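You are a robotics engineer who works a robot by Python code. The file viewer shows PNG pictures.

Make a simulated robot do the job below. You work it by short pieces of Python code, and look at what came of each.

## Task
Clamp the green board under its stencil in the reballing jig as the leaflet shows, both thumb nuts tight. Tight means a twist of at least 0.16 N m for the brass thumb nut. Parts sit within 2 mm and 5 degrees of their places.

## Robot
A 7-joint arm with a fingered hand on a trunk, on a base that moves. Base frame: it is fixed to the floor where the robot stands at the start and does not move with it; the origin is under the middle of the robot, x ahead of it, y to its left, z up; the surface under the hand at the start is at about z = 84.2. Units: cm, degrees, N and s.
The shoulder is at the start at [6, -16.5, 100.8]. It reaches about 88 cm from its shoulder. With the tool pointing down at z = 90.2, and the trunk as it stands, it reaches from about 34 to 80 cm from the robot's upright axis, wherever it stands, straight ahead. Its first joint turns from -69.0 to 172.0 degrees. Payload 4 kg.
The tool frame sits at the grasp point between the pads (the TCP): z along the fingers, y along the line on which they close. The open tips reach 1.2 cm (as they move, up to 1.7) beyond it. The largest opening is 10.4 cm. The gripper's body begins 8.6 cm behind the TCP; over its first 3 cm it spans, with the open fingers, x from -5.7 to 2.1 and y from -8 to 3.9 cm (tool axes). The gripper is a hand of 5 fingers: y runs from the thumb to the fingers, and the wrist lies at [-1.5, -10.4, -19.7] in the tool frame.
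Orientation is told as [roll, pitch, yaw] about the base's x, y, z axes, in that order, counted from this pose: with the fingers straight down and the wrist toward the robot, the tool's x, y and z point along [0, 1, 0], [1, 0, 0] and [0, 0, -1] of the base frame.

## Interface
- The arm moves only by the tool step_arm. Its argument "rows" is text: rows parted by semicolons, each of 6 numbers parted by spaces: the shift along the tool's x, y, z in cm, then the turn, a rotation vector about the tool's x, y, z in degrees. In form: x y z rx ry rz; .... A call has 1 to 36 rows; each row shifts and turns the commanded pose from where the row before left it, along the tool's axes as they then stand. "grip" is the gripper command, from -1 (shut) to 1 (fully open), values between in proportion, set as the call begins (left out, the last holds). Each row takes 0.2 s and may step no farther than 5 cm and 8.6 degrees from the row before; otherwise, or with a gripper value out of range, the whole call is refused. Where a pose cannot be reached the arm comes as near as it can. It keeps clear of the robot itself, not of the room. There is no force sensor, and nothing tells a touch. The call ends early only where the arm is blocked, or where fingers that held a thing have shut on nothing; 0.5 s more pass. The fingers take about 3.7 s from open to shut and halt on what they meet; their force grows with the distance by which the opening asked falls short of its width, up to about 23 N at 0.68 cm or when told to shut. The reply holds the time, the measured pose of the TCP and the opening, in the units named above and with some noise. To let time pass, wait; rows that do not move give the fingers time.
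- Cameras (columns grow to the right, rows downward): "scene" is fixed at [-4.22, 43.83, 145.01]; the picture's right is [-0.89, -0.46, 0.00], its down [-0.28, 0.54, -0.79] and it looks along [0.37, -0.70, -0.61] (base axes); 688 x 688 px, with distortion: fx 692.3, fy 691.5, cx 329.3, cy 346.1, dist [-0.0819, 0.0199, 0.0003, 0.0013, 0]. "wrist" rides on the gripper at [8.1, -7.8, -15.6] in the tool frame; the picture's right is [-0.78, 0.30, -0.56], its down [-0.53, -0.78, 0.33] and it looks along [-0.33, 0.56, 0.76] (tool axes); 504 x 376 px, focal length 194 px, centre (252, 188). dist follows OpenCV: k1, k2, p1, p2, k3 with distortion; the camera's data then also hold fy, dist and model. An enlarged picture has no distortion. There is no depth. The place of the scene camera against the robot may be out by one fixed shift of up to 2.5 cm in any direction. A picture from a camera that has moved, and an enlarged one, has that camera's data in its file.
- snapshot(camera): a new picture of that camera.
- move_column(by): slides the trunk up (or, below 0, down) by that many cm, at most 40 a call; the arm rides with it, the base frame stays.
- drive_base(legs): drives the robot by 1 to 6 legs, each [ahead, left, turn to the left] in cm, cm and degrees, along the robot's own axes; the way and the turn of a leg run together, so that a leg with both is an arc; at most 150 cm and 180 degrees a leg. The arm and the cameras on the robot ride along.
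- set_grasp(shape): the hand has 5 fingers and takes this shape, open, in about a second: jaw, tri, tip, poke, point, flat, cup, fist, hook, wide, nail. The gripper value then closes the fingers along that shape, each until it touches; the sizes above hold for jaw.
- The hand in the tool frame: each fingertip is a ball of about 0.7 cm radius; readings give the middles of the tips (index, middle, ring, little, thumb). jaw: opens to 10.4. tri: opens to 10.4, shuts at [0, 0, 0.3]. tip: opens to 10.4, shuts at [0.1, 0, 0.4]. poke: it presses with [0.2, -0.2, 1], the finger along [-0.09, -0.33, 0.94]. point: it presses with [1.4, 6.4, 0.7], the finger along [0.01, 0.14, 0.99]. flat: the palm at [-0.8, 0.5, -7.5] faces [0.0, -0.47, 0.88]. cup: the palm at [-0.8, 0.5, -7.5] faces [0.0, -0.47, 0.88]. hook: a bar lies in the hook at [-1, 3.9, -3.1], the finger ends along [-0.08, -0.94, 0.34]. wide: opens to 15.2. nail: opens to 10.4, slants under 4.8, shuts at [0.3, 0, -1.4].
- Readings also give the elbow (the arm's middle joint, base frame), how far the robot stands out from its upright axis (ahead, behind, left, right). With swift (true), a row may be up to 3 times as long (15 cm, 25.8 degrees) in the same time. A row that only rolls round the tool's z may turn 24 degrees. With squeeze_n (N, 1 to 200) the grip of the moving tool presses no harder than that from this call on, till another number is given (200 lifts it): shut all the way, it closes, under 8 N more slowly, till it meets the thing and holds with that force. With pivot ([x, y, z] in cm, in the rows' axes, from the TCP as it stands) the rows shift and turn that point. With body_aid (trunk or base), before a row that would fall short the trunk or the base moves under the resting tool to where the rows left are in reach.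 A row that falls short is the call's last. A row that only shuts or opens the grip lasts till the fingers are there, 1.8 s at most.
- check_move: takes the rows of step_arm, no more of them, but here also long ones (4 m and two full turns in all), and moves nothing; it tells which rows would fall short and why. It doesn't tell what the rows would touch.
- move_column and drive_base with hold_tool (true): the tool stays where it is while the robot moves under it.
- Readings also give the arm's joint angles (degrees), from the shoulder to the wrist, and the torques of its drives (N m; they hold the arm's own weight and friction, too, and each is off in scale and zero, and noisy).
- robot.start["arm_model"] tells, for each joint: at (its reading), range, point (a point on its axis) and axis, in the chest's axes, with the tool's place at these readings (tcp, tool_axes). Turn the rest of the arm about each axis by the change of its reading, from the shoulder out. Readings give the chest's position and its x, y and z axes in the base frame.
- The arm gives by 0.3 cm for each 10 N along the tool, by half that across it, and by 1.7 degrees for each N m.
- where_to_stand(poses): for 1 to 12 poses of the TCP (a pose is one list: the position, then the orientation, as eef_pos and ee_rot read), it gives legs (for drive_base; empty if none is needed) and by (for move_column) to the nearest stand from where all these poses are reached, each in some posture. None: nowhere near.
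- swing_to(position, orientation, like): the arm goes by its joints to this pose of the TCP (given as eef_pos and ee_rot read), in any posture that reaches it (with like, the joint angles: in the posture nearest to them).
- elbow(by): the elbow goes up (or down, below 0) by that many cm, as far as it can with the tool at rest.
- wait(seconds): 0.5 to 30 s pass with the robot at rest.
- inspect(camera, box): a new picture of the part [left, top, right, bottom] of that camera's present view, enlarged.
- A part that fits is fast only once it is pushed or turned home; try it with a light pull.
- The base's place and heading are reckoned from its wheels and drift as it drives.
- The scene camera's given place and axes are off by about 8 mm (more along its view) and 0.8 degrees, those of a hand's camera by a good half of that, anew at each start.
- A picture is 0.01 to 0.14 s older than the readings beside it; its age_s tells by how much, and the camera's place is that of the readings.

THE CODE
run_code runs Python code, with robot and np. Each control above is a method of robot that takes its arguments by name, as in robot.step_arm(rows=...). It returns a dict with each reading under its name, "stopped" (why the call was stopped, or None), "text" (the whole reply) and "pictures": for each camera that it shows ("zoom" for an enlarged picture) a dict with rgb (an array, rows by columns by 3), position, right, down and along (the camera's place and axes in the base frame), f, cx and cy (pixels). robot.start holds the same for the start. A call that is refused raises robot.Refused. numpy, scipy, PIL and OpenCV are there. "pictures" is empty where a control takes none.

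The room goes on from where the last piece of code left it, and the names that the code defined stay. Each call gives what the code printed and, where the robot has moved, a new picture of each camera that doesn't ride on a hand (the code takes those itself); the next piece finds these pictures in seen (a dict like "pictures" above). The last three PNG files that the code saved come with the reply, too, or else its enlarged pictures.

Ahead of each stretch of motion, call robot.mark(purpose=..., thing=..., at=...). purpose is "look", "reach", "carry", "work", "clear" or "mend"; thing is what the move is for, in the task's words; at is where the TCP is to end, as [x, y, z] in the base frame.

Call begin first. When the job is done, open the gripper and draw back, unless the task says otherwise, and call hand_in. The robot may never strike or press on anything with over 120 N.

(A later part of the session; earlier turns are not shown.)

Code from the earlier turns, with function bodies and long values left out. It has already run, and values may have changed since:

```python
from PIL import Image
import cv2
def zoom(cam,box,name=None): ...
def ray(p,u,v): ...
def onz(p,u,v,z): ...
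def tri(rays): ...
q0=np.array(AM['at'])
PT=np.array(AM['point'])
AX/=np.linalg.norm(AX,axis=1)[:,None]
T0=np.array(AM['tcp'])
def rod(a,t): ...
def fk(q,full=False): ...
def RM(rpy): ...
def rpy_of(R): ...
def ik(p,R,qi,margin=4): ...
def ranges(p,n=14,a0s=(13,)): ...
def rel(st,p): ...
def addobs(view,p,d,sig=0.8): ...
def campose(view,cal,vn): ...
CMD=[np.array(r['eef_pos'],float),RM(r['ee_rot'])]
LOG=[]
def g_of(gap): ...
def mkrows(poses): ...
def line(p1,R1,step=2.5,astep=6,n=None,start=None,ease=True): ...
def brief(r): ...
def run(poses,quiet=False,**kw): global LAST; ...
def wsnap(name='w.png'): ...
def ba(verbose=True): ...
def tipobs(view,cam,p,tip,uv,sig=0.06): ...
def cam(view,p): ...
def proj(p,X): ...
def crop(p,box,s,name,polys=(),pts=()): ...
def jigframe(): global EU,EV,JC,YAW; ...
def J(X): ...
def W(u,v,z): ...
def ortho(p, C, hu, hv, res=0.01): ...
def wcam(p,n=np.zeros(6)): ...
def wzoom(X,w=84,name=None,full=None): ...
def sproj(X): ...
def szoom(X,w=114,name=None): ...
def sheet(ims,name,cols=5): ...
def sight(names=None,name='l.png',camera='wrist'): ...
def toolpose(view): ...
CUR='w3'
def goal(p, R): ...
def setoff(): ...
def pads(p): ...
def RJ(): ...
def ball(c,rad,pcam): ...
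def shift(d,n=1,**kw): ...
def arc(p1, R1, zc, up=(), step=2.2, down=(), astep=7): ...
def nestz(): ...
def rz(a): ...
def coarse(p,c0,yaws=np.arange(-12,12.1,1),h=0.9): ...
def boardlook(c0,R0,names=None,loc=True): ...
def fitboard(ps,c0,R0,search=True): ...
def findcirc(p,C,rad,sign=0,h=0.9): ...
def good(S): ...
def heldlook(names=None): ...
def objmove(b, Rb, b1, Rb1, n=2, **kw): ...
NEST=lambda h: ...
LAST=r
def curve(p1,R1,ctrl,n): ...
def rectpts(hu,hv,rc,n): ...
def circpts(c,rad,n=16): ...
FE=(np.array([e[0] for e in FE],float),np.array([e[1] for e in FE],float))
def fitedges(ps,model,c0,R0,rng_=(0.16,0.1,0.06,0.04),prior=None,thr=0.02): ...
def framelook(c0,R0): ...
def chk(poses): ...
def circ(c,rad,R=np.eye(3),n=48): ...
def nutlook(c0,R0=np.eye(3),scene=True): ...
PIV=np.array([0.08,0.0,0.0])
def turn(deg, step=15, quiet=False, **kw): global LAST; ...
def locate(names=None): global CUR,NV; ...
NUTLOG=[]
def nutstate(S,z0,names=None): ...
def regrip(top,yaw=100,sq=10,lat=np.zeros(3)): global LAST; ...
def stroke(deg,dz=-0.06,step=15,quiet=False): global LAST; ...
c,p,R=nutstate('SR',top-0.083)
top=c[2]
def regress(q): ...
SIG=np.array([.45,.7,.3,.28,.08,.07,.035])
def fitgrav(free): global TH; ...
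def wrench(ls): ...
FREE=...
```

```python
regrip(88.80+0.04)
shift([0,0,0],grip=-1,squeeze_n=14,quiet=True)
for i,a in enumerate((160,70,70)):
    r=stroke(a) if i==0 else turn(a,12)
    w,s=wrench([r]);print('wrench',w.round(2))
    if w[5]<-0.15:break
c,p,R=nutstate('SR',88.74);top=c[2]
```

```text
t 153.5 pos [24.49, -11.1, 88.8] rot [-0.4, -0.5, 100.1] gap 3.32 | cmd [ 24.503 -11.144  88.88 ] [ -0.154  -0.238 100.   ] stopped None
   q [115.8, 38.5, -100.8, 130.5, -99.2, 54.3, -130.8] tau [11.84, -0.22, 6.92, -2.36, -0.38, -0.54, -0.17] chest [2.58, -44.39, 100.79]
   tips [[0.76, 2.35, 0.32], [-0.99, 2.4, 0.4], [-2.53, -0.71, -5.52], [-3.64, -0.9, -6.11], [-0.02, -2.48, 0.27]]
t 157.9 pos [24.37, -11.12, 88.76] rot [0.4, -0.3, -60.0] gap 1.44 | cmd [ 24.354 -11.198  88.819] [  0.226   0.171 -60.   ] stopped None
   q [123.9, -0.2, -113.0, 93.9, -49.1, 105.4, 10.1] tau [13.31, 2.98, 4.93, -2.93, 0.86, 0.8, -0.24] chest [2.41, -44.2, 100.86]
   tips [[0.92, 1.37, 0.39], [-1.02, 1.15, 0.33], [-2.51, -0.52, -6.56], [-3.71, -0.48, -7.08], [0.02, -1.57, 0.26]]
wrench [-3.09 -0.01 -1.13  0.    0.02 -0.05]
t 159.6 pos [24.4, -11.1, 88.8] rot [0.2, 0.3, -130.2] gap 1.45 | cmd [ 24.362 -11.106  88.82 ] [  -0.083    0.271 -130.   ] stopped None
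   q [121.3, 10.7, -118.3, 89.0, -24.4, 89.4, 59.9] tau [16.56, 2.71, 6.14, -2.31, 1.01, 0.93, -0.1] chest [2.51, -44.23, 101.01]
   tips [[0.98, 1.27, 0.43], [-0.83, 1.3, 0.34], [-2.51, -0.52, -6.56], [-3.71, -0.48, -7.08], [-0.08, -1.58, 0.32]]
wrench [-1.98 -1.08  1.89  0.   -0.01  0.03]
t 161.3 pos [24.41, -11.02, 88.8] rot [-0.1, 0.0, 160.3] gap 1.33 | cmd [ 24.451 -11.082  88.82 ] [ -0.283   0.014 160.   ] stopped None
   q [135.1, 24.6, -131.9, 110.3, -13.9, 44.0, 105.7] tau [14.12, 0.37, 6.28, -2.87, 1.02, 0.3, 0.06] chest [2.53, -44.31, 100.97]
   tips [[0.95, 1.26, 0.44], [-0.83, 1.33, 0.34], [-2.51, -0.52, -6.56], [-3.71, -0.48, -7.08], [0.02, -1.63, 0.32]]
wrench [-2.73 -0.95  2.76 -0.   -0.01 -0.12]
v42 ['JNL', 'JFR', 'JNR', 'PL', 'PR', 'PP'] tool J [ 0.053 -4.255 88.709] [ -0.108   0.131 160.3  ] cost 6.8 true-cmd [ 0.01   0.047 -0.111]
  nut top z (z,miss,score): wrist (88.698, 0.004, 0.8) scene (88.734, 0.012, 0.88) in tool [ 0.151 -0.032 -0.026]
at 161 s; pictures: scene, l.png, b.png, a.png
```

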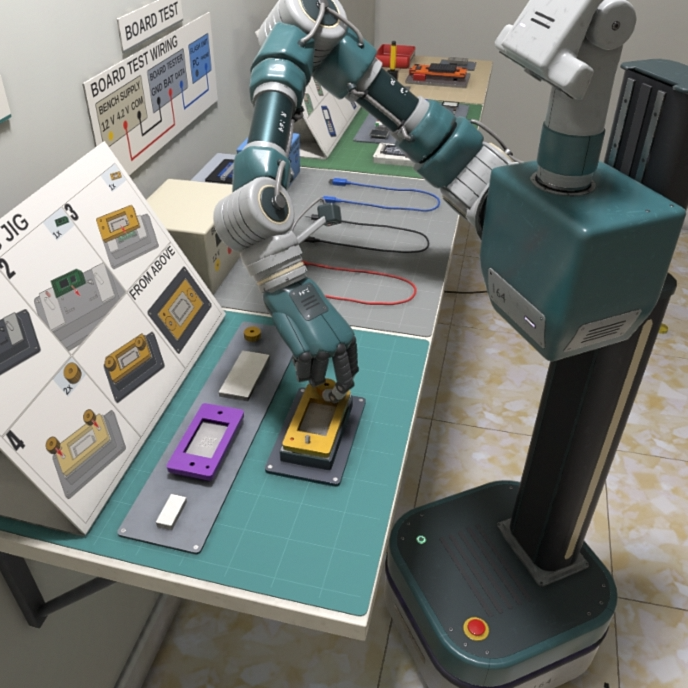

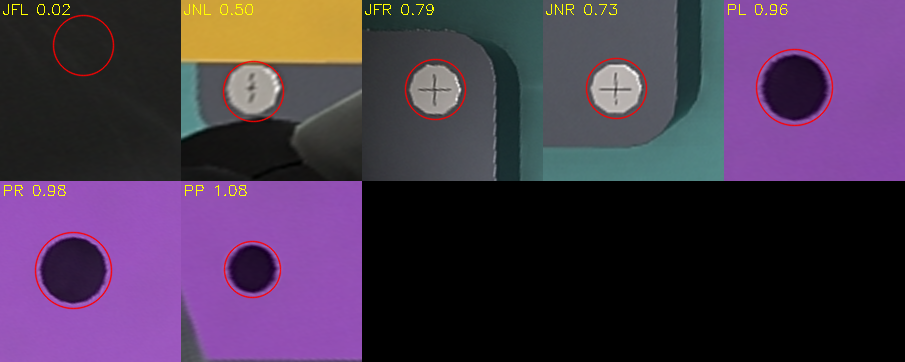

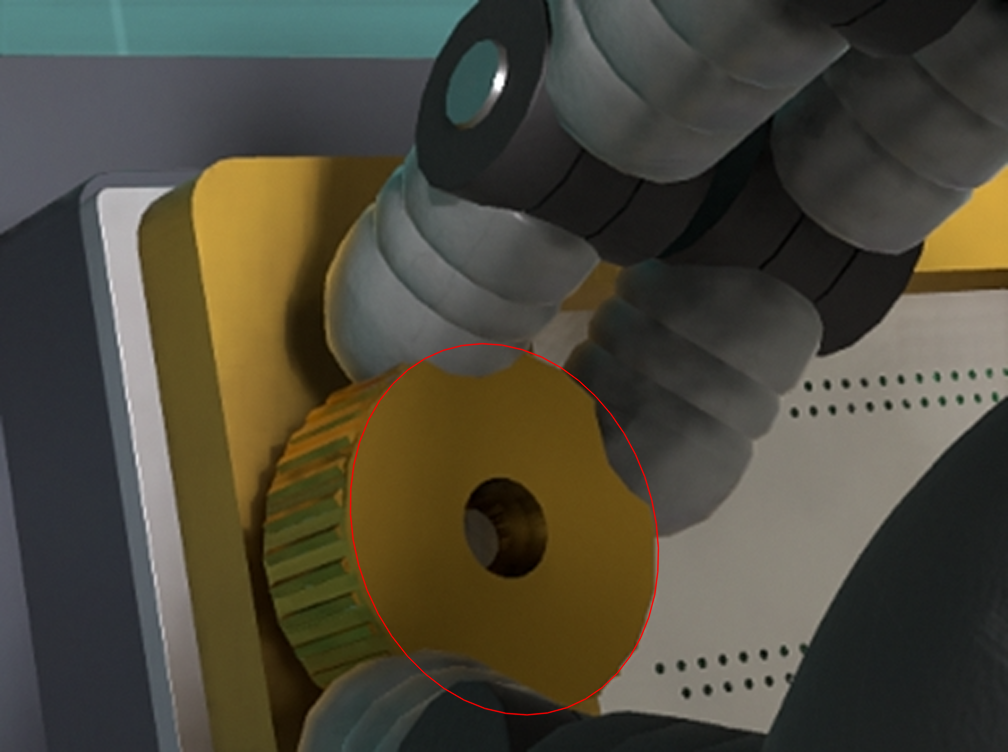

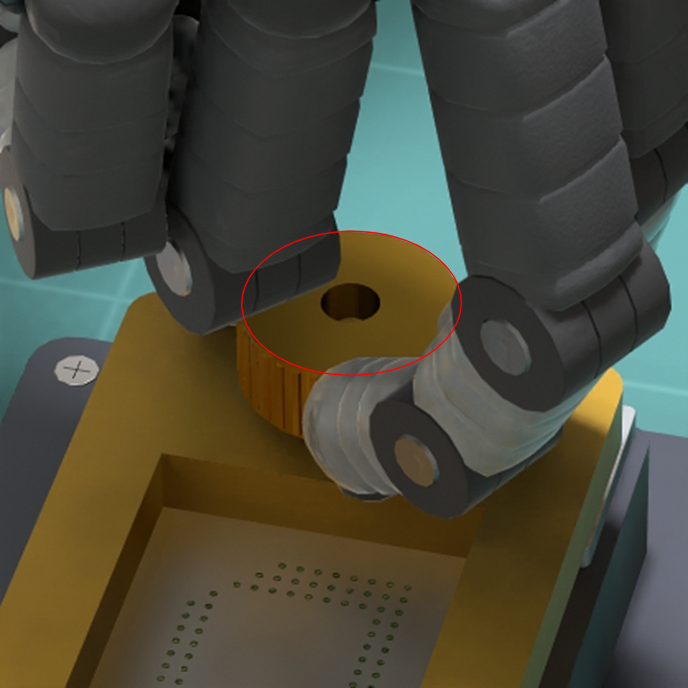

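```python
def twist(n=5):
    global LAST
    ls=[LAST]
    for i in range(n): LAST=robot.wait(seconds=0.5);ls.append(LAST)
    w,s=wrench(ls);print('wrench',w.round(2),'+-',s[5].round(3),[round(float(wrench([l])[0][5]),2) for l in ls],'gap',LAST['finger_gap']);return w
twist();print(LAST['text'])
def ribs(pw,c,R=None):
    # knurl profile around the nut, by angle in the base frame
    a0=np.degrees(np.arctan2(*(pw['position']-c)[[1,0]]));an=np.round(a0)+np.arange(-60,60,0.25)
    X=c+1.205*np.c_[np.cos(np.radians(an)),np.sin(np.radians(an)),0*an][None]-np.linspace(.15,.85,40)[:,None,None]*np.array([0,0,1.])
    uv=proj(pw,X.reshape(-1,3)).reshape(40,-1,2).astype(np.float32)-.5
    return an,cv2.remap(pw['rgb'],uv[...,0],uv[...,1],cv2.INTER_CUBIC)
pw=cam(CUR,wzoom(W(0,0,87.4),150));ps=szoom(W(0,0,87.4),110);cf,Rf=fitedges([ps,pw],FE,W(0,0,87.42),RJ())
```

```text
wrench [-3.   -0.14  2.54  0.01 -0.01 -0.05] +- 0.032 [-0.12, -0.02, -0.04, -0.02, -0.04, -0.05] gap 1.34
clock: 163.8
eef_pos: [24.4, -11.05, 88.81]
ee_rot: [-0.2, 0.0, 160.3]
finger_gap: 1.34
shape: tri
fingertips: [[0.95, 1.26, 0.44], [-0.89, 1.28, 0.33], [-2.51, -0.52, -6.56], [-3.71, -0.48, -7.08], [0.06, -1.62, 0.35]]
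joint angles: [135.2, 24.7, -131.9, 110.4, -13.9, 43.9, 105.7]
joint torques: [13.67, 0.22, 6.44, -2.9, 1.13, 0.24, 0.0]
elbow: [43.4, -40.71, 122.15]
trunk travel left (down, up): [-50.4, 40.6]
robot x, y, heading: [1.89, -44.65, 50.2]
stands out: [50.6, 24.0, 24.0, 37.1]
chest position: [2.53, -44.31, 100.97]
chest axes: [[0.6434, 0.7655, -0.0031], [-0.7655, 0.6434, 0.0017], [0.0033, 0.0013, 1.0]]
fit J [-0.045  0.041 87.425] tilt [-0.18  -0.373 -0.121] [136, 98] med 0.38
at 164 s; pictures: scene, 736_zoom.png, 737_zoom.png
```

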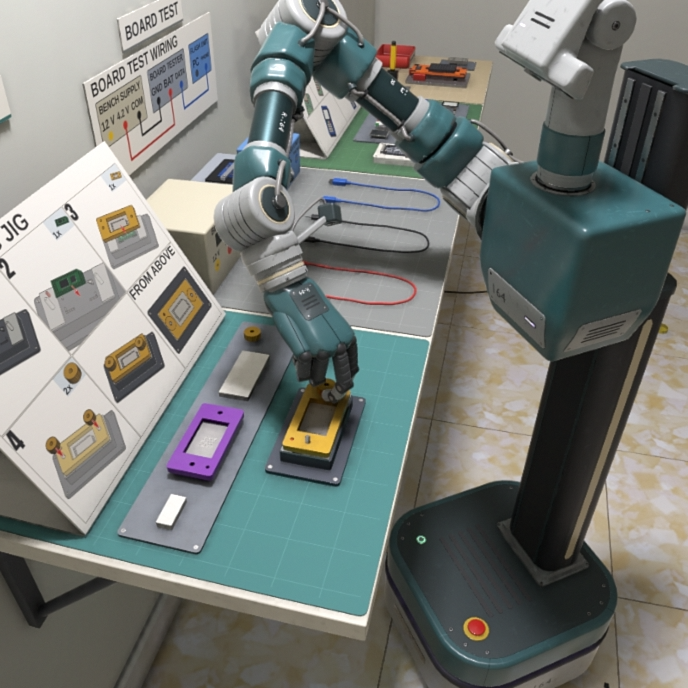

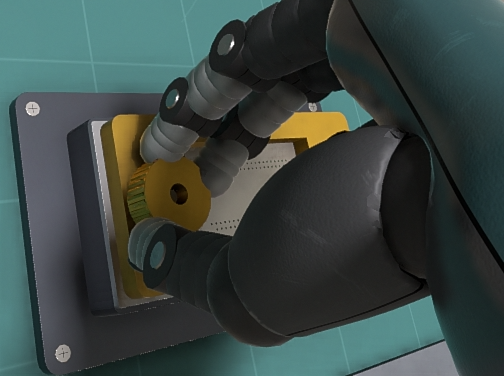

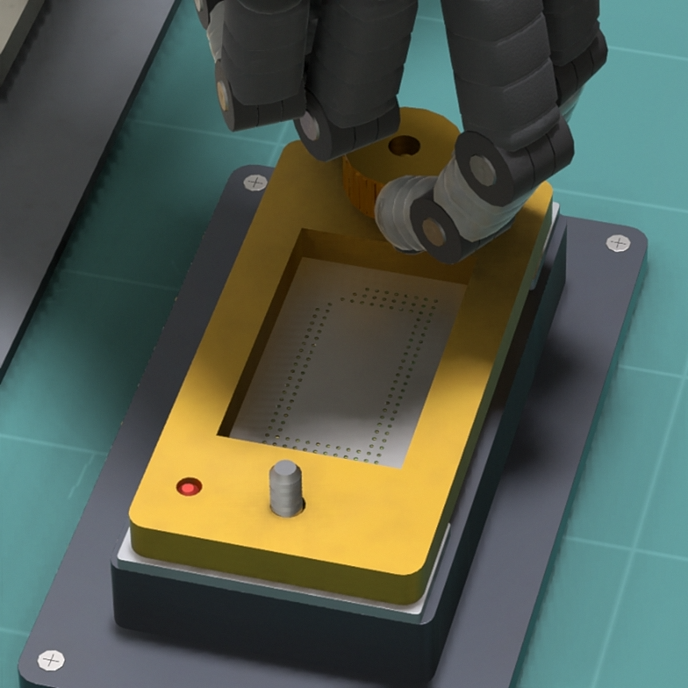

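```python
regrip(88.70)
w0=wrench([LAST])[0];print('open',w0.round(2))
shift([0,0,0],grip=-1,squeeze_n=14)
w=wrench([LAST])[0];print('shut',w.round(2))
c,p,R=nutstate('SR',88.72);RB0=[ribs(NUTLOG[-1][3],c)]
r=turn(25,7);print('wrench',wrench([r])[0].round(2))
c,p,R=nutstate('SR',88.72);RB0.append(ribs(NUTLOG[-1][3],c))
twist(3)
Image.fromarray(np.hstack([NUTLOG[-2][3]['rgb'],NUTLOG[-1][3]['rgb']])).save('c.png')
```

```text
t 169.6 pos [24.61, -11.24, 88.78] rot [-0.2, -0.3, 100.2] gap 3.37 | cmd [ 24.503 -11.144  88.74 ] [ -0.154  -0.238 100.   ] stopped None
   q [115.2, 38.7, -100.4, 130.6, -99.2, 54.6, -130.8] tau [12.01, -0.26, 6.86, -2.44, -0.49, -0.54, -0.12] chest [2.53, -44.3, 100.85]
   tips [[0.9, 2.43, 0.37], [-0.91, 2.47, 0.43], [-2.53, -0.78, -5.62], [-3.66, -0.75, -6.2], [0.02, -2.52, 0.3]]
open [ 0.04  0.28  0.07  0.   -0.   -0.04]
t 171.3 pos [24.58, -11.22, 88.68] rot [-0.1, -0.3, 100.0] gap 1.72 | cmd [ 24.503 -11.144  88.74 ] [ -0.154  -0.238 100.   ] stopped None
   q [115.1, 38.8, -100.5, 130.6, -99.3, 54.6, -130.6] tau [12.18, -0.97, 7.1, -2.94, -0.55, -0.79, -0.15] chest [2.53, -44.32, 100.85]
   tips [[0.9, 1.53, 0.5], [-0.92, 1.39, 0.27], [-2.56, -0.68, -5.98], [-3.57, -0.67, -6.56], [-0.03, -1.48, 0.24]]
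shut [ 0.67  1.53  0.07 -0.    0.01  0.03]
v43 ['JNL', 'JFR', 'JNR'] tool J [ 0.177 -4.527 88.598] [-0.076 -0.068 99.995] cost 1.8 true-cmd [ 0.144 -0.126 -0.142]
  nut top z (z,miss,score): wrist (88.731, 0.021, 0.54) scene (88.284, 0.295, 0.11) in tool [ 0.189  0.117 -0.133]
t 172.5 pos [24.44, -11.27, 88.56] rot [-0.1, 0.0, 75.3] gap 1.59 | cmd [ 24.501 -11.178  88.74 ] [-0.039 -0.281 75.   ] stopped None
   q [118.9, 31.7, -101.6, 133.3, -107.0, 68.3, -96.9] tau [13.28, 0.55, 6.67, -4.08, -1.21, -0.27, -0.05] chest [2.5, -44.32, 100.89]
   tips [[0.71, 1.52, 0.43], [-0.78, 1.41, 0.31], [-2.53, -0.55, -6.51], [-3.72, -0.42, -7.04], [-0.33, -1.43, 0.38]]
wrench [ 2.23  1.69  1.17  0.    0.01 -0.06]
v44 ['TNR', 'JNL', 'JNR', 'PL', 'PP', 'NF'] tool J [ 0.08  -4.518 88.605] [ 0.03   0.083 75.432] cost 4.8 true-cmd [ 0.049 -0.106 -0.135]
  nut top z (z,miss,score): wrist (88.707, 0.003, 0.75) scene (88.731, 0.007, 0.78) in tool [ 0.131  0.066 -0.126]
wrench [ 2.2   1.68  1.79  0.    0.   -0.08] +- 0.034 [-0.06, -0.07, -0.1, -0.1] gap 1.56
at 174 s; pictures: scene, b.png, a.png, c.png
```

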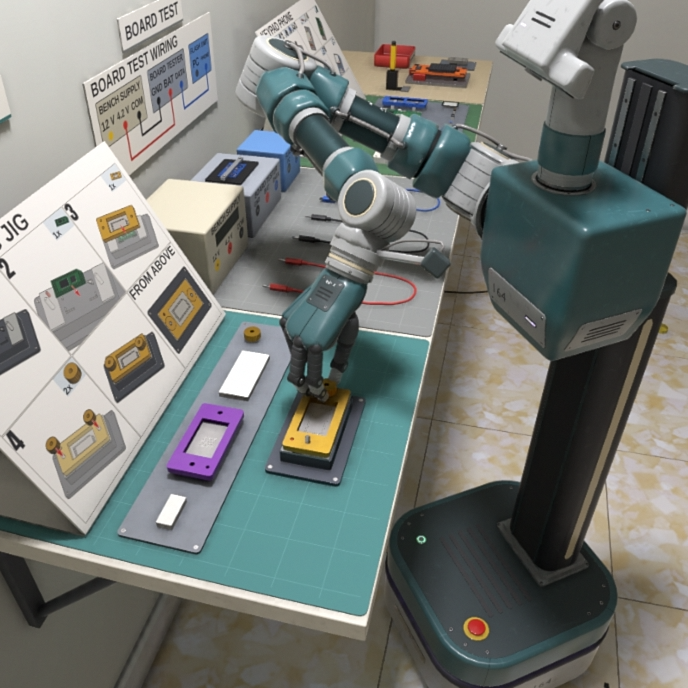

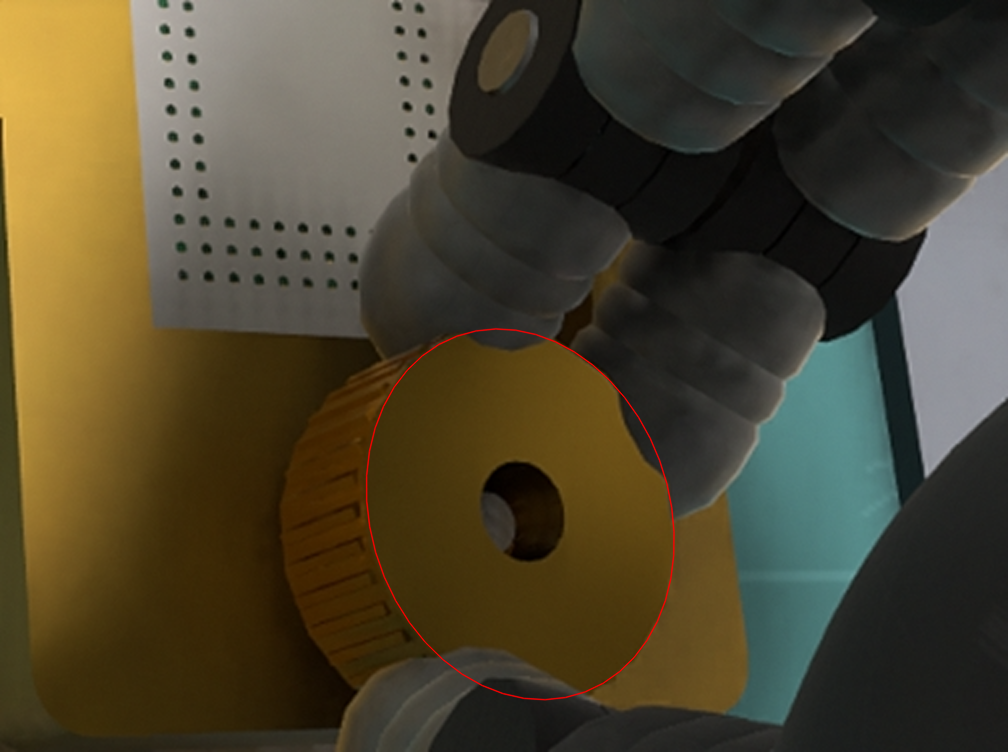

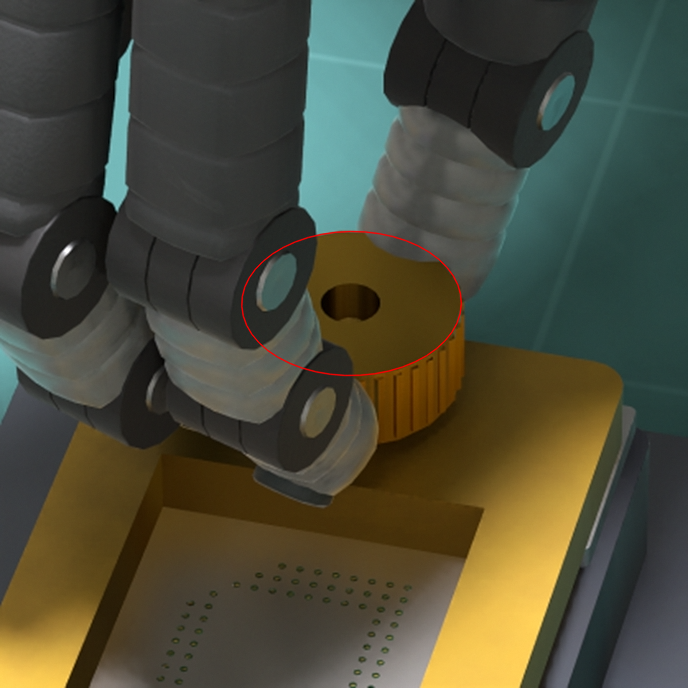

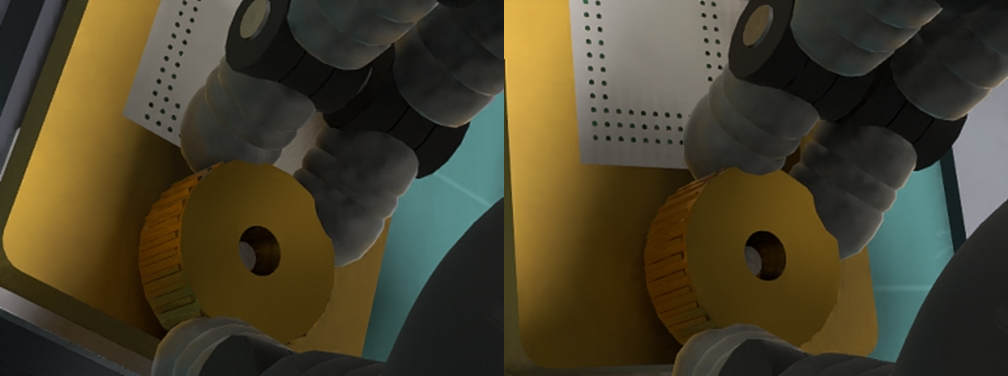

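```python
def ribphase(q,c):
    an,im=ribs(q,c);return an,im
def tight(a,S,n=3,**kw):
    r=turn(a,5,**kw);w=twist(n);c,p,R=nutstate(S,88.72)
    return w
tight(15,'SR')
def ribsheet(k,name='c.png'):
    rows=[]
    for c,p,R,pw,ps in NUTLOG[-k:]:
        an,im=ribs(ps,np.r_[c[:2],88.72]);im=cv2.resize(im,None,fx=2,fy=2,interpolation=cv2.INTER_CUBIC);im=np.clip(im*1.7,0,255).astype(np.uint8);im[:6,::80]=255;rows.append(im)
    Image.fromarray(np.vstack(rows)).save(name)
ribsheet(2)
```

```text
t 174.9 pos [24.45, -11.27, 88.52] rot [0.1, -0.3, 60.4] gap 1.57 | cmd [ 24.493 -11.198  88.74 ] [ 0.035 -0.281 60.   ] stopped None
   q [120.2, 26.2, -101.5, 132.7, -106.3, 77.6, -80.1] tau [12.98, 0.78, 5.43, -4.58, -1.56, 0.36, 0.05] chest [2.41, -44.43, 100.97]
   tips [[0.84, 1.46, 0.26], [-0.87, 1.44, 0.23], [-2.53, -0.55, -6.51], [-3.72, -0.42, -7.04], [-0.18, -1.47, 0.26]]
wrench [ 3.94  1.72 -0.64 -0.   -0.01 -0.17] +- 0.034 [-0.17, -0.15, -0.17, -0.2] gap 1.59
v45 ['TNR', 'JNL', 'JNR', 'PL', 'PP'] tool J [ 0.13  -4.597 88.58 ] [ 0.028 -0.131 60.352] cost 5.7 true-cmd [ 0.124 -0.151 -0.16 ]
  nut top z (z,miss,score): wrist (88.733, 0.02, 0.47) scene (88.733, 0.017, 0.64) in tool [ 0.234  0.053 -0.153]
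at 176 s; pictures: scene, b.png, a.png, c.png
```

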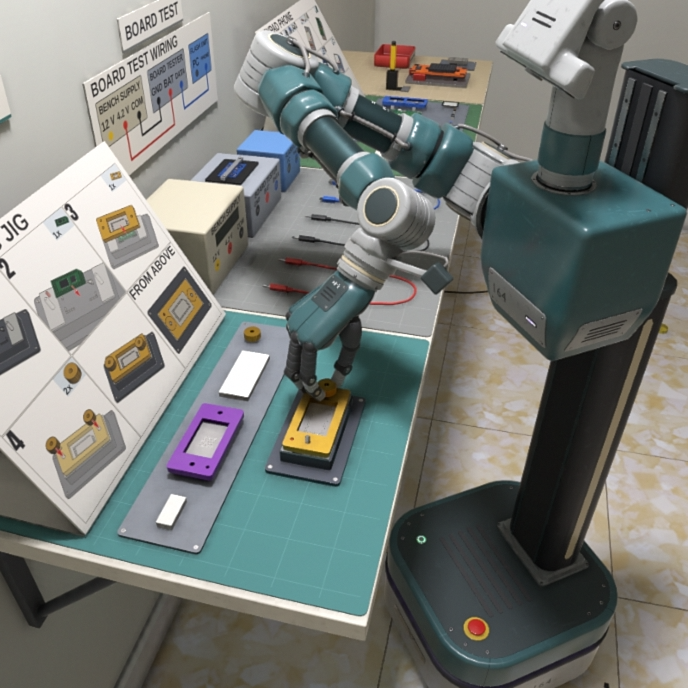

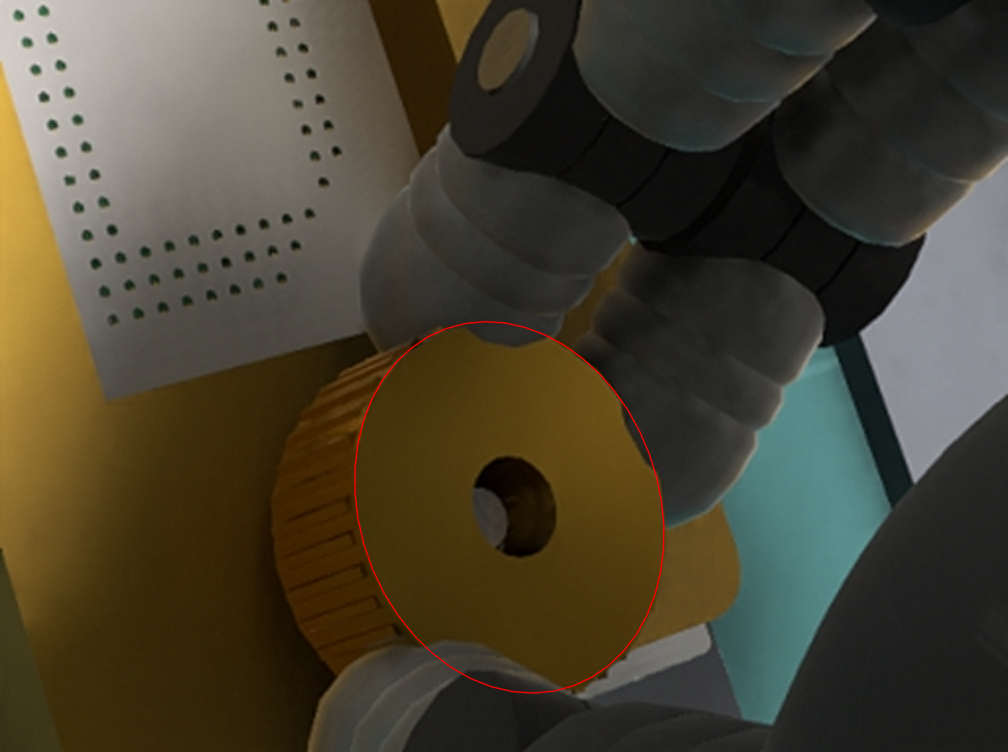

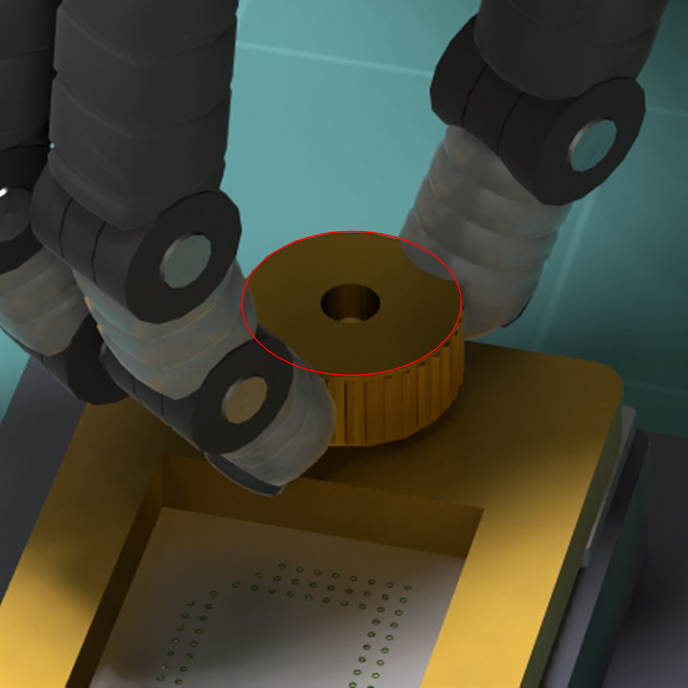

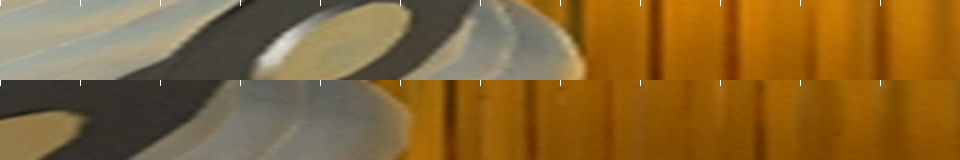

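```python
tight(18,'SR');ribsheet(3)
```

```text
t 177.4 pos [24.41, -11.34, 88.64] rot [0.4, -0.1, 42.7] gap 1.56 | cmd [ 24.477 -11.217  88.739] [ 0.12  -0.256 42.   ] stopped None
   q [122.2, 19.6, -102.0, 129.8, -100.8, 86.5, -62.7] tau [13.16, 1.04, 5.85, -4.72, -1.35, 0.11, 0.24] chest [2.43, -44.37, 100.8]
   tips [[0.91, 1.48, 0.31], [-0.85, 1.35, 0.28], [-2.53, -0.55, -6.51], [-3.72, -0.42, -7.04], [-0.33, -1.53, 0.29]]
wrench [ 3.57  3.11 -0.33 -0.    0.   -0.22] +- 0.034 [-0.31, -0.18, -0.18, -0.22] gap 1.55
v46 ['TNR', 'JFL', 'JNL', 'JFR', 'JNR', 'PL', 'PR', 'PP'] tool J [ 0.109 -4.686 88.599] [ 0.257  0.007 42.595] cost 4.4 true-cmd [ 0.141 -0.223 -0.141]
  nut top z (z,miss,score): wrist (88.753, 0.014, 0.48) scene (88.733, 0.017, 0.62) in tool [ 0.307  0.039 -0.133]
at 179 s; pictures: scene, b.png, a.png, c.png
```

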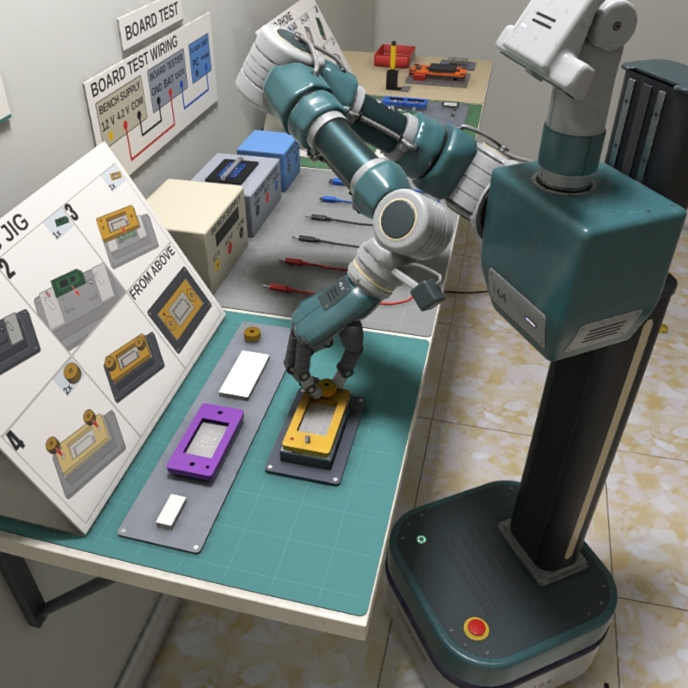

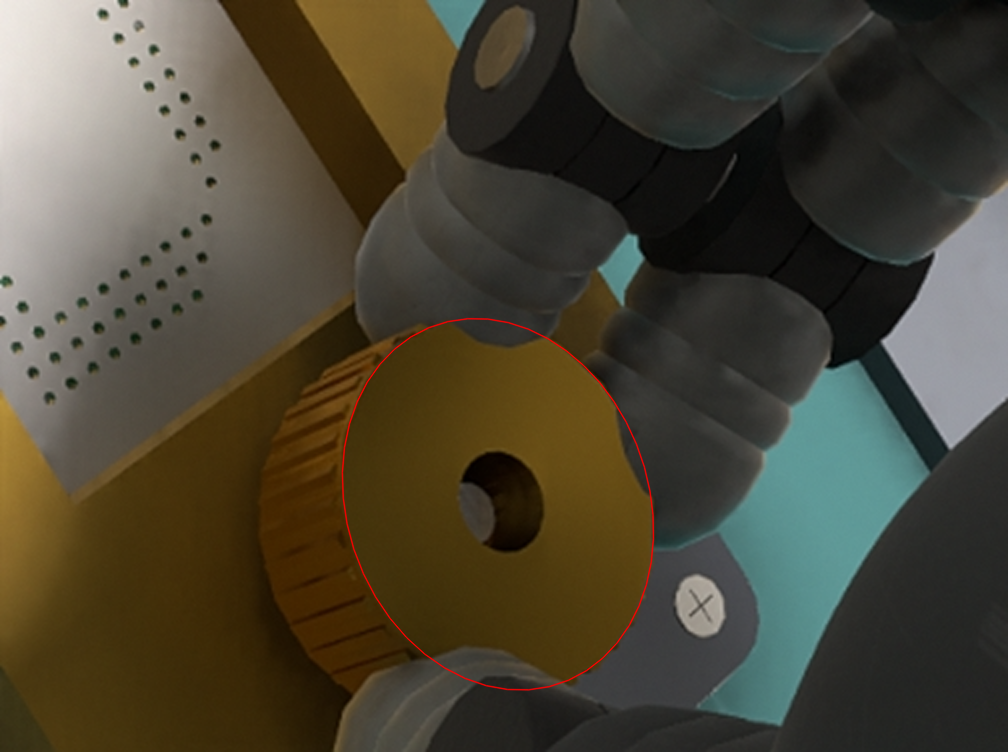

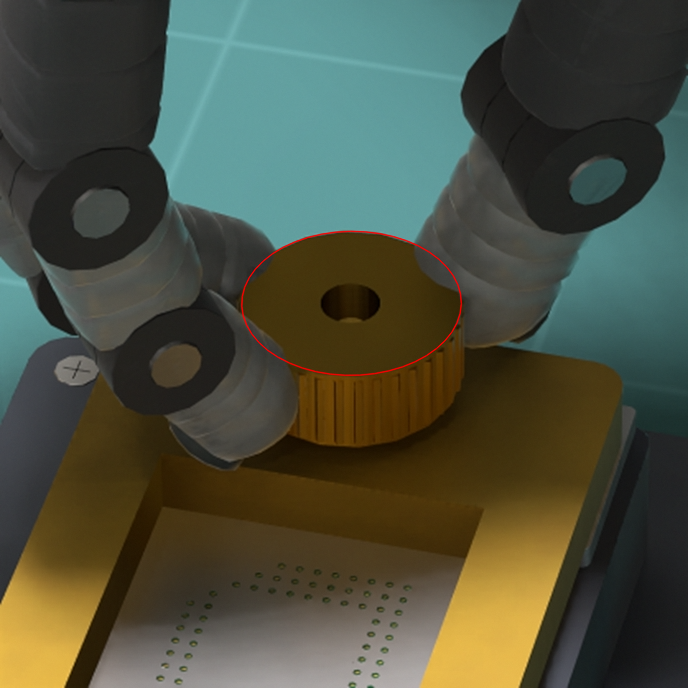

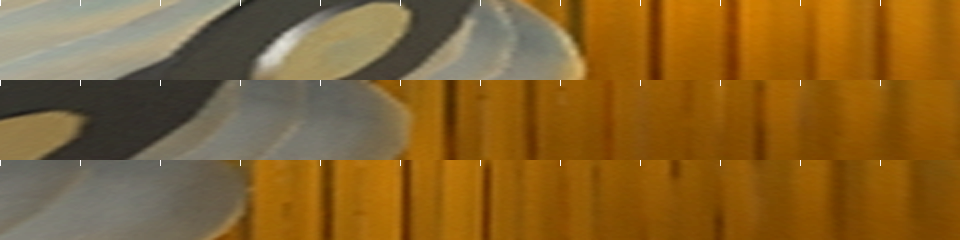

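```python
tight(9,'SR',4,squeeze_n=18,grip=-1);ribsheet(3)
```

```text
t 179.9 pos [24.4, -11.37, 88.7] rot [0.0, -0.3, 33.5] gap 1.43 | cmd [ 24.467 -11.225  88.739] [ 0.159 -0.234 33.   ] stopped None
   q [122.6, 16.2, -102.0, 127.4, -96.9, 91.0, -54.5] tau [12.9, 2.67, 6.43, -4.49, -1.43, 0.69, 0.21] chest [2.43, -44.35, 100.79]
   tips [[0.99, 1.51, 0.28], [-0.99, 1.21, 0.31], [-2.53, -0.55, -6.51], [-3.72, -0.42, -7.04], [-0.15, -1.52, 0.28]]
wrench [ 2.74 -0.88  2.61 -0.   -0.   -0.21] +- 0.033 [-0.3, -0.21, -0.19, -0.19, -0.17] gap 1.48
v47 ['TNR', 'JFL', 'JNL', 'JNR', 'PL', 'PR', 'PP'] tool J [-0.057 -4.599 88.639] [ 0.276  0.072 33.14 ] cost 3.6 true-cmd [-0.031 -0.171 -0.101]
  nut top z (z,miss,score): wrist (88.756, 0.009, 0.47) scene (88.733, 0.017, 0.67) in tool [ 0.172  0.116 -0.094]
at 182 s; pictures: scene, b.png, a.png, c.png
```

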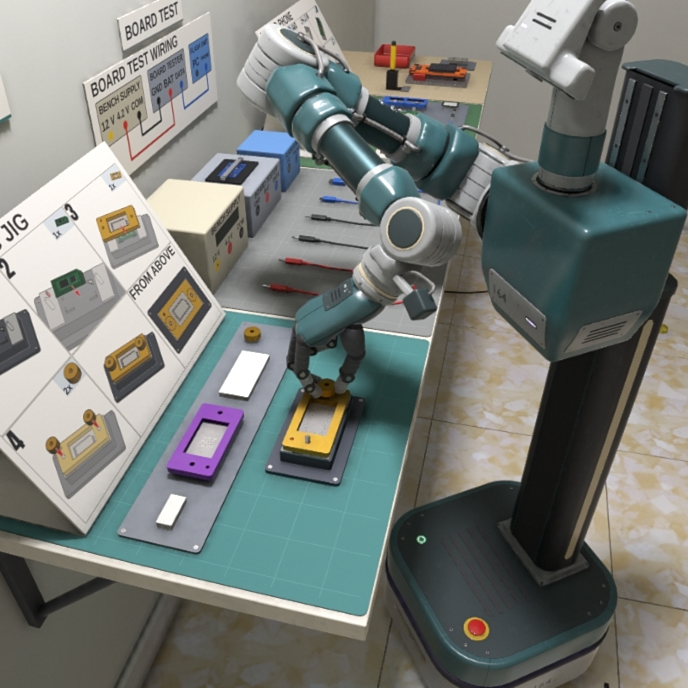

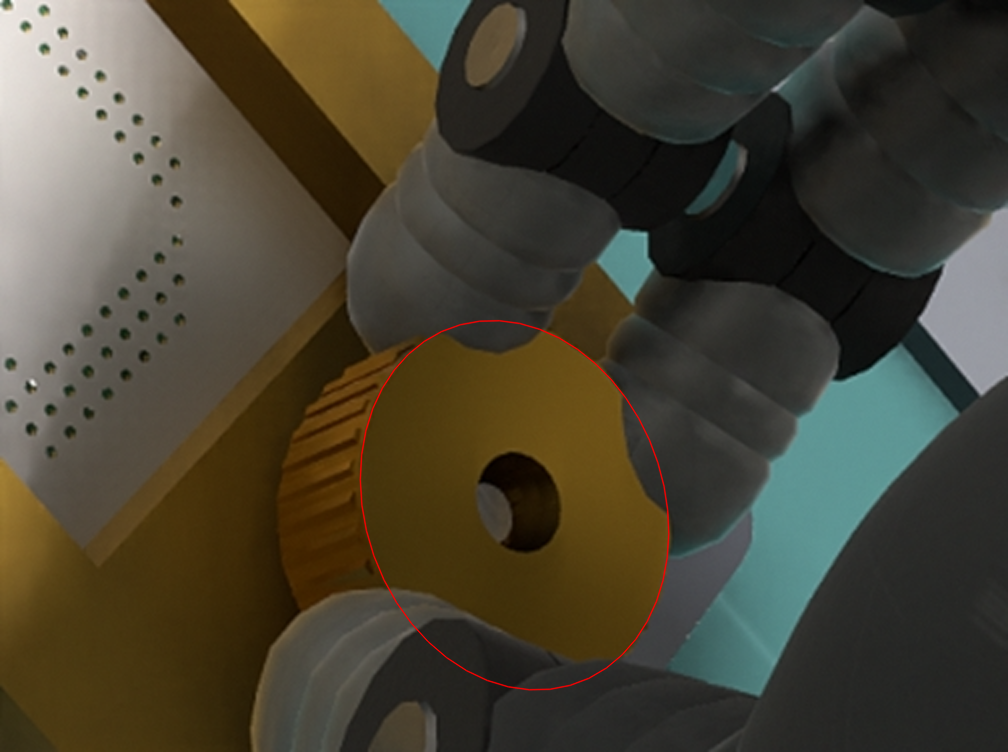

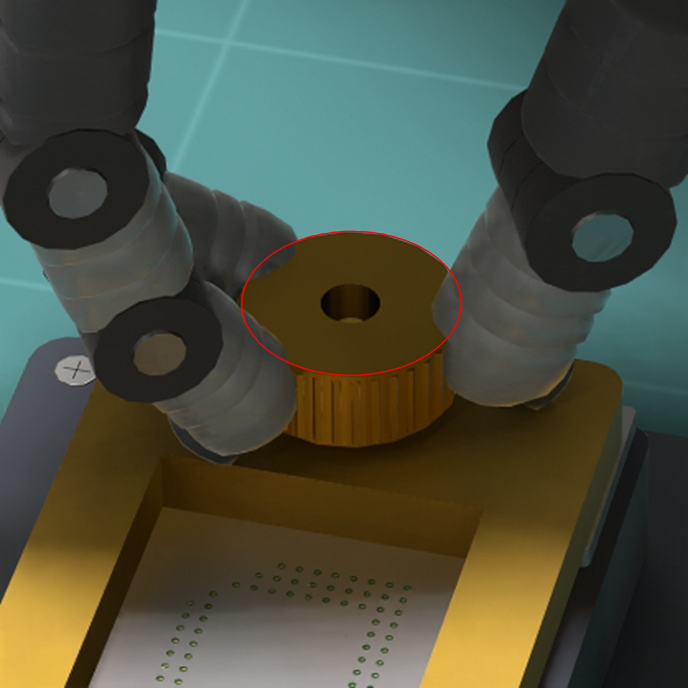

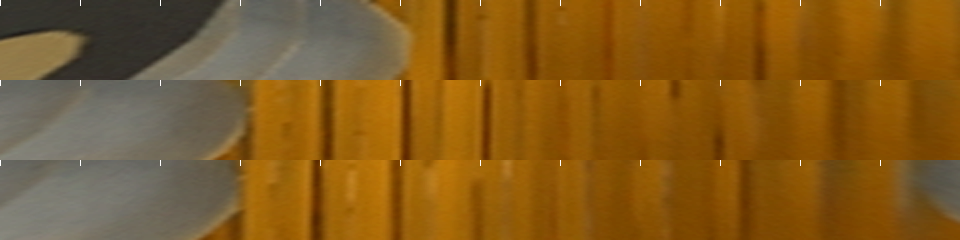

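```python
def unwrap(q,c,r0=1.0,r1=1.35,a0=-180,a1=180):
    an=np.arange(a0,a1,0.3);rr=np.linspace(r1,r0,70)
    X=c+rr[:,None,None]*np.c_[np.cos(np.radians(an)),np.sin(np.radians(an)),0*an][None]
    uv=proj(q,X.reshape(-1,3)).reshape(len(rr),-1,2).astype(np.float32)-.5
    im=cv2.remap(q['rgb'],uv[...,0],uv[...,1],cv2.INTER_CUBIC);im=np.clip(im*1.9,0,255).astype(np.uint8);im[:5,::100]=255
    return im
rows=[];rows2=[]
for c,p,R,pw,ps in NUTLOG[-6:]:
    c=np.r_[c[:2],88.72];rows.append(unwrap(ps,c));rows2.append(unwrap(pw,c))
Image.fromarray(np.vstack(rows+rows2)).save('a.png')
ims=[]
for c,p,R,pw,ps in NUTLOG[-4:]:
    u,v=proj(ps,np.r_[c[:2],88.72])[0].astype(int);im=ps['rgb'][v-85:v+160,u-125:u+125];ims.append(np.clip(cv2.resize(im,None,fx=2.4,fy=2.4,interpolation=cv2.INTER_CUBIC)*1.7,0,255).astype(np.uint8))
sheet(ims,'b.png',2)
```

```text
at 182 s; pictures: a.png, b.png
```

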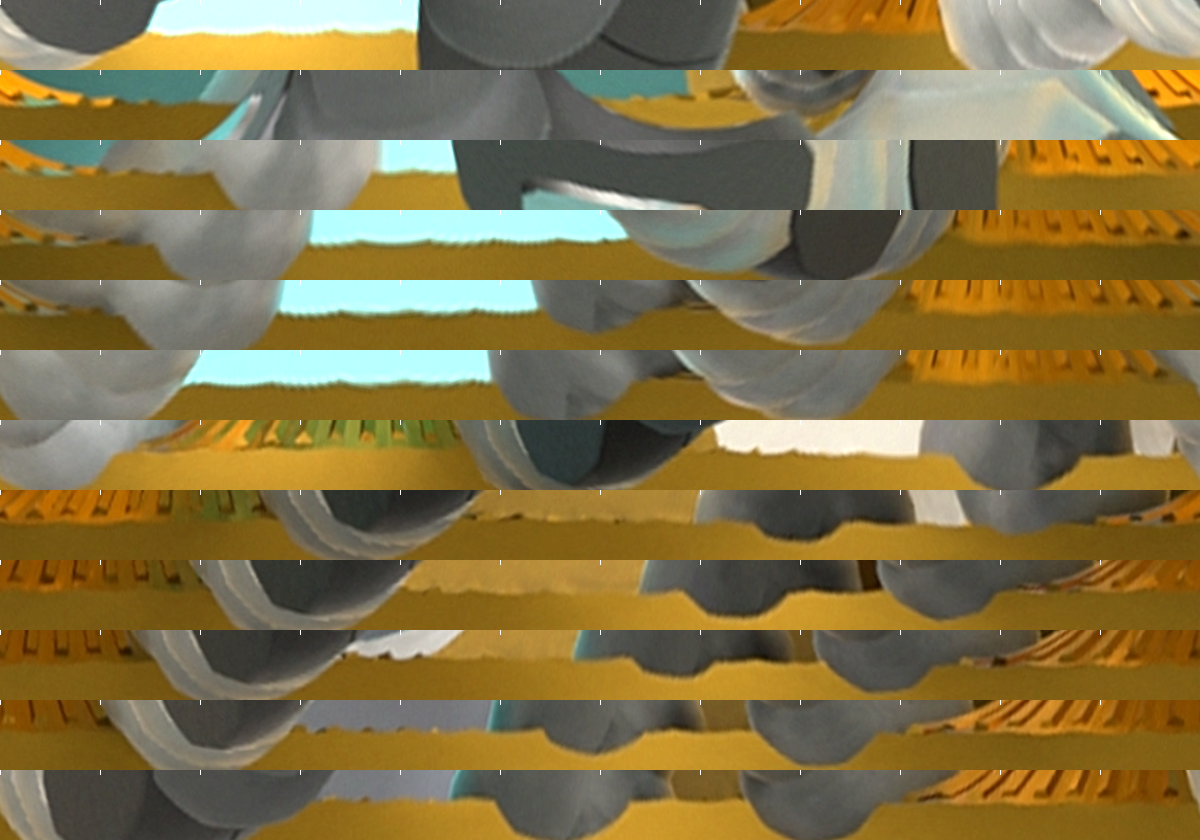

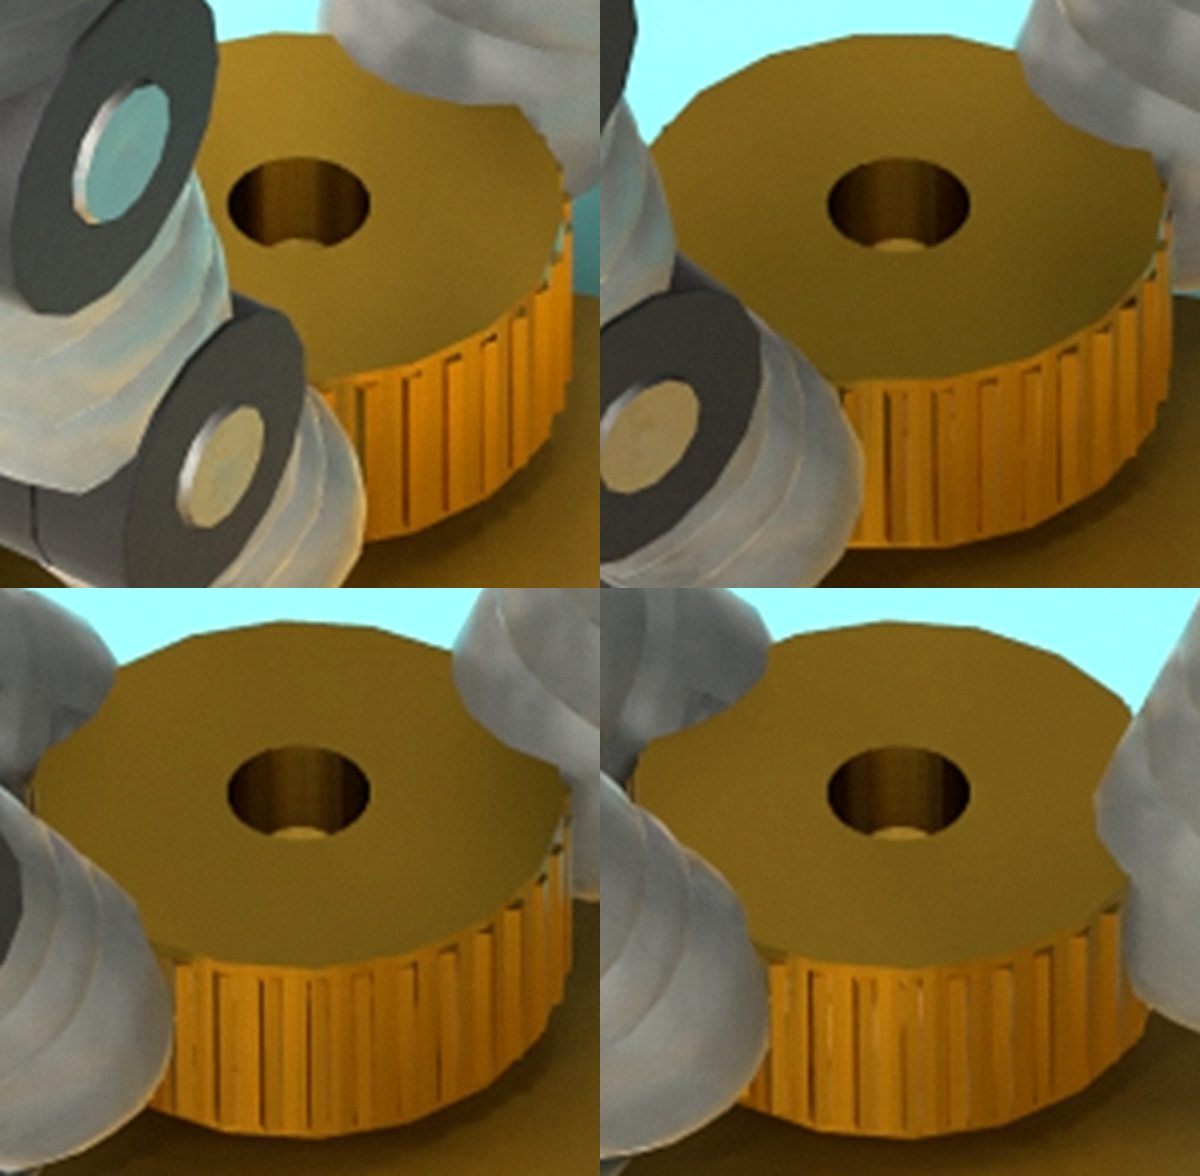

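```python
def polyphase(ps,c):
    an=np.arange(-115,-5,0.25);rr=np.linspace(1.08,1.32,49)
    X=c+rr[:,None,None]*np.c_[np.cos(np.radians(an)),np.sin(np.radians(an)),0*an][None]
    uv=proj(ps,X.reshape(-1,3)).reshape(len(rr),-1,2).astype(np.float32)-.5
    im=cv2.remap(ps['rgb'].astype(np.float32),uv[...,0],uv[...,1],cv2.INTER_CUBIC)
    return im
def nutsheet(k,name='b.png'):
    ims=[]
    for c,p,R,pw,ps in NUTLOG[-k:]:
        u,v=proj(ps,np.r_[c[:2],88.72])[0].astype(int);im=ps['rgb'][v-90:v+160,u-130:u+130];ims.append(np.clip(cv2.resize(im,None,fx=2.3,fy=2.3,interpolation=cv2.INTER_CUBIC)*1.7,0,255).astype(np.uint8))
    sheet(ims,name,2)
r=turn(24,12);twist(4);c,p,R=nutstate('SR',88.72);nutsheet(2,'c.png')
```

```text
t 182.8 pos [24.2, -11.01, 88.67] rot [0.5, 0.0, 9.4] gap 1.51 | cmd [ 24.436 -11.237  88.739] [ 0.241 -0.15   9.   ] stopped None
   q [123.0, 9.0, -103.1, 119.3, -86.0, 98.8, -35.3] tau [12.66, 3.22, 4.21, -2.51, 0.2, 1.97, -0.13] chest [2.35, -44.2, 101.04]
   tips [[0.9, 1.32, 0.34], [-0.93, 1.57, 0.41], [-2.53, -0.55, -6.51], [-3.72, -0.42, -7.04], [-0.46, -1.42, 0.29]]
wrench [-1.63 -5.8   0.84 -0.    0.   -0.24] +- 0.033 [-0.22, -0.27, -0.24, -0.2, -0.26] gap 1.46
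v48 ['JFL', 'JNL', 'JNR', 'PL', 'PR', 'PP'] tool J [-0.125 -4.35  88.614] [0.497 0.127 9.468] cost 2.3 true-cmd [-0.126  0.066 -0.126]
  nut top z (z,miss,score): wrist (88.73, 0.006, 0.48) scene (88.731, 0.007, 0.68) in tool [-0.037  0.124 -0.118]
at 185 s; pictures: scene, b.png, a.png, c.png
```

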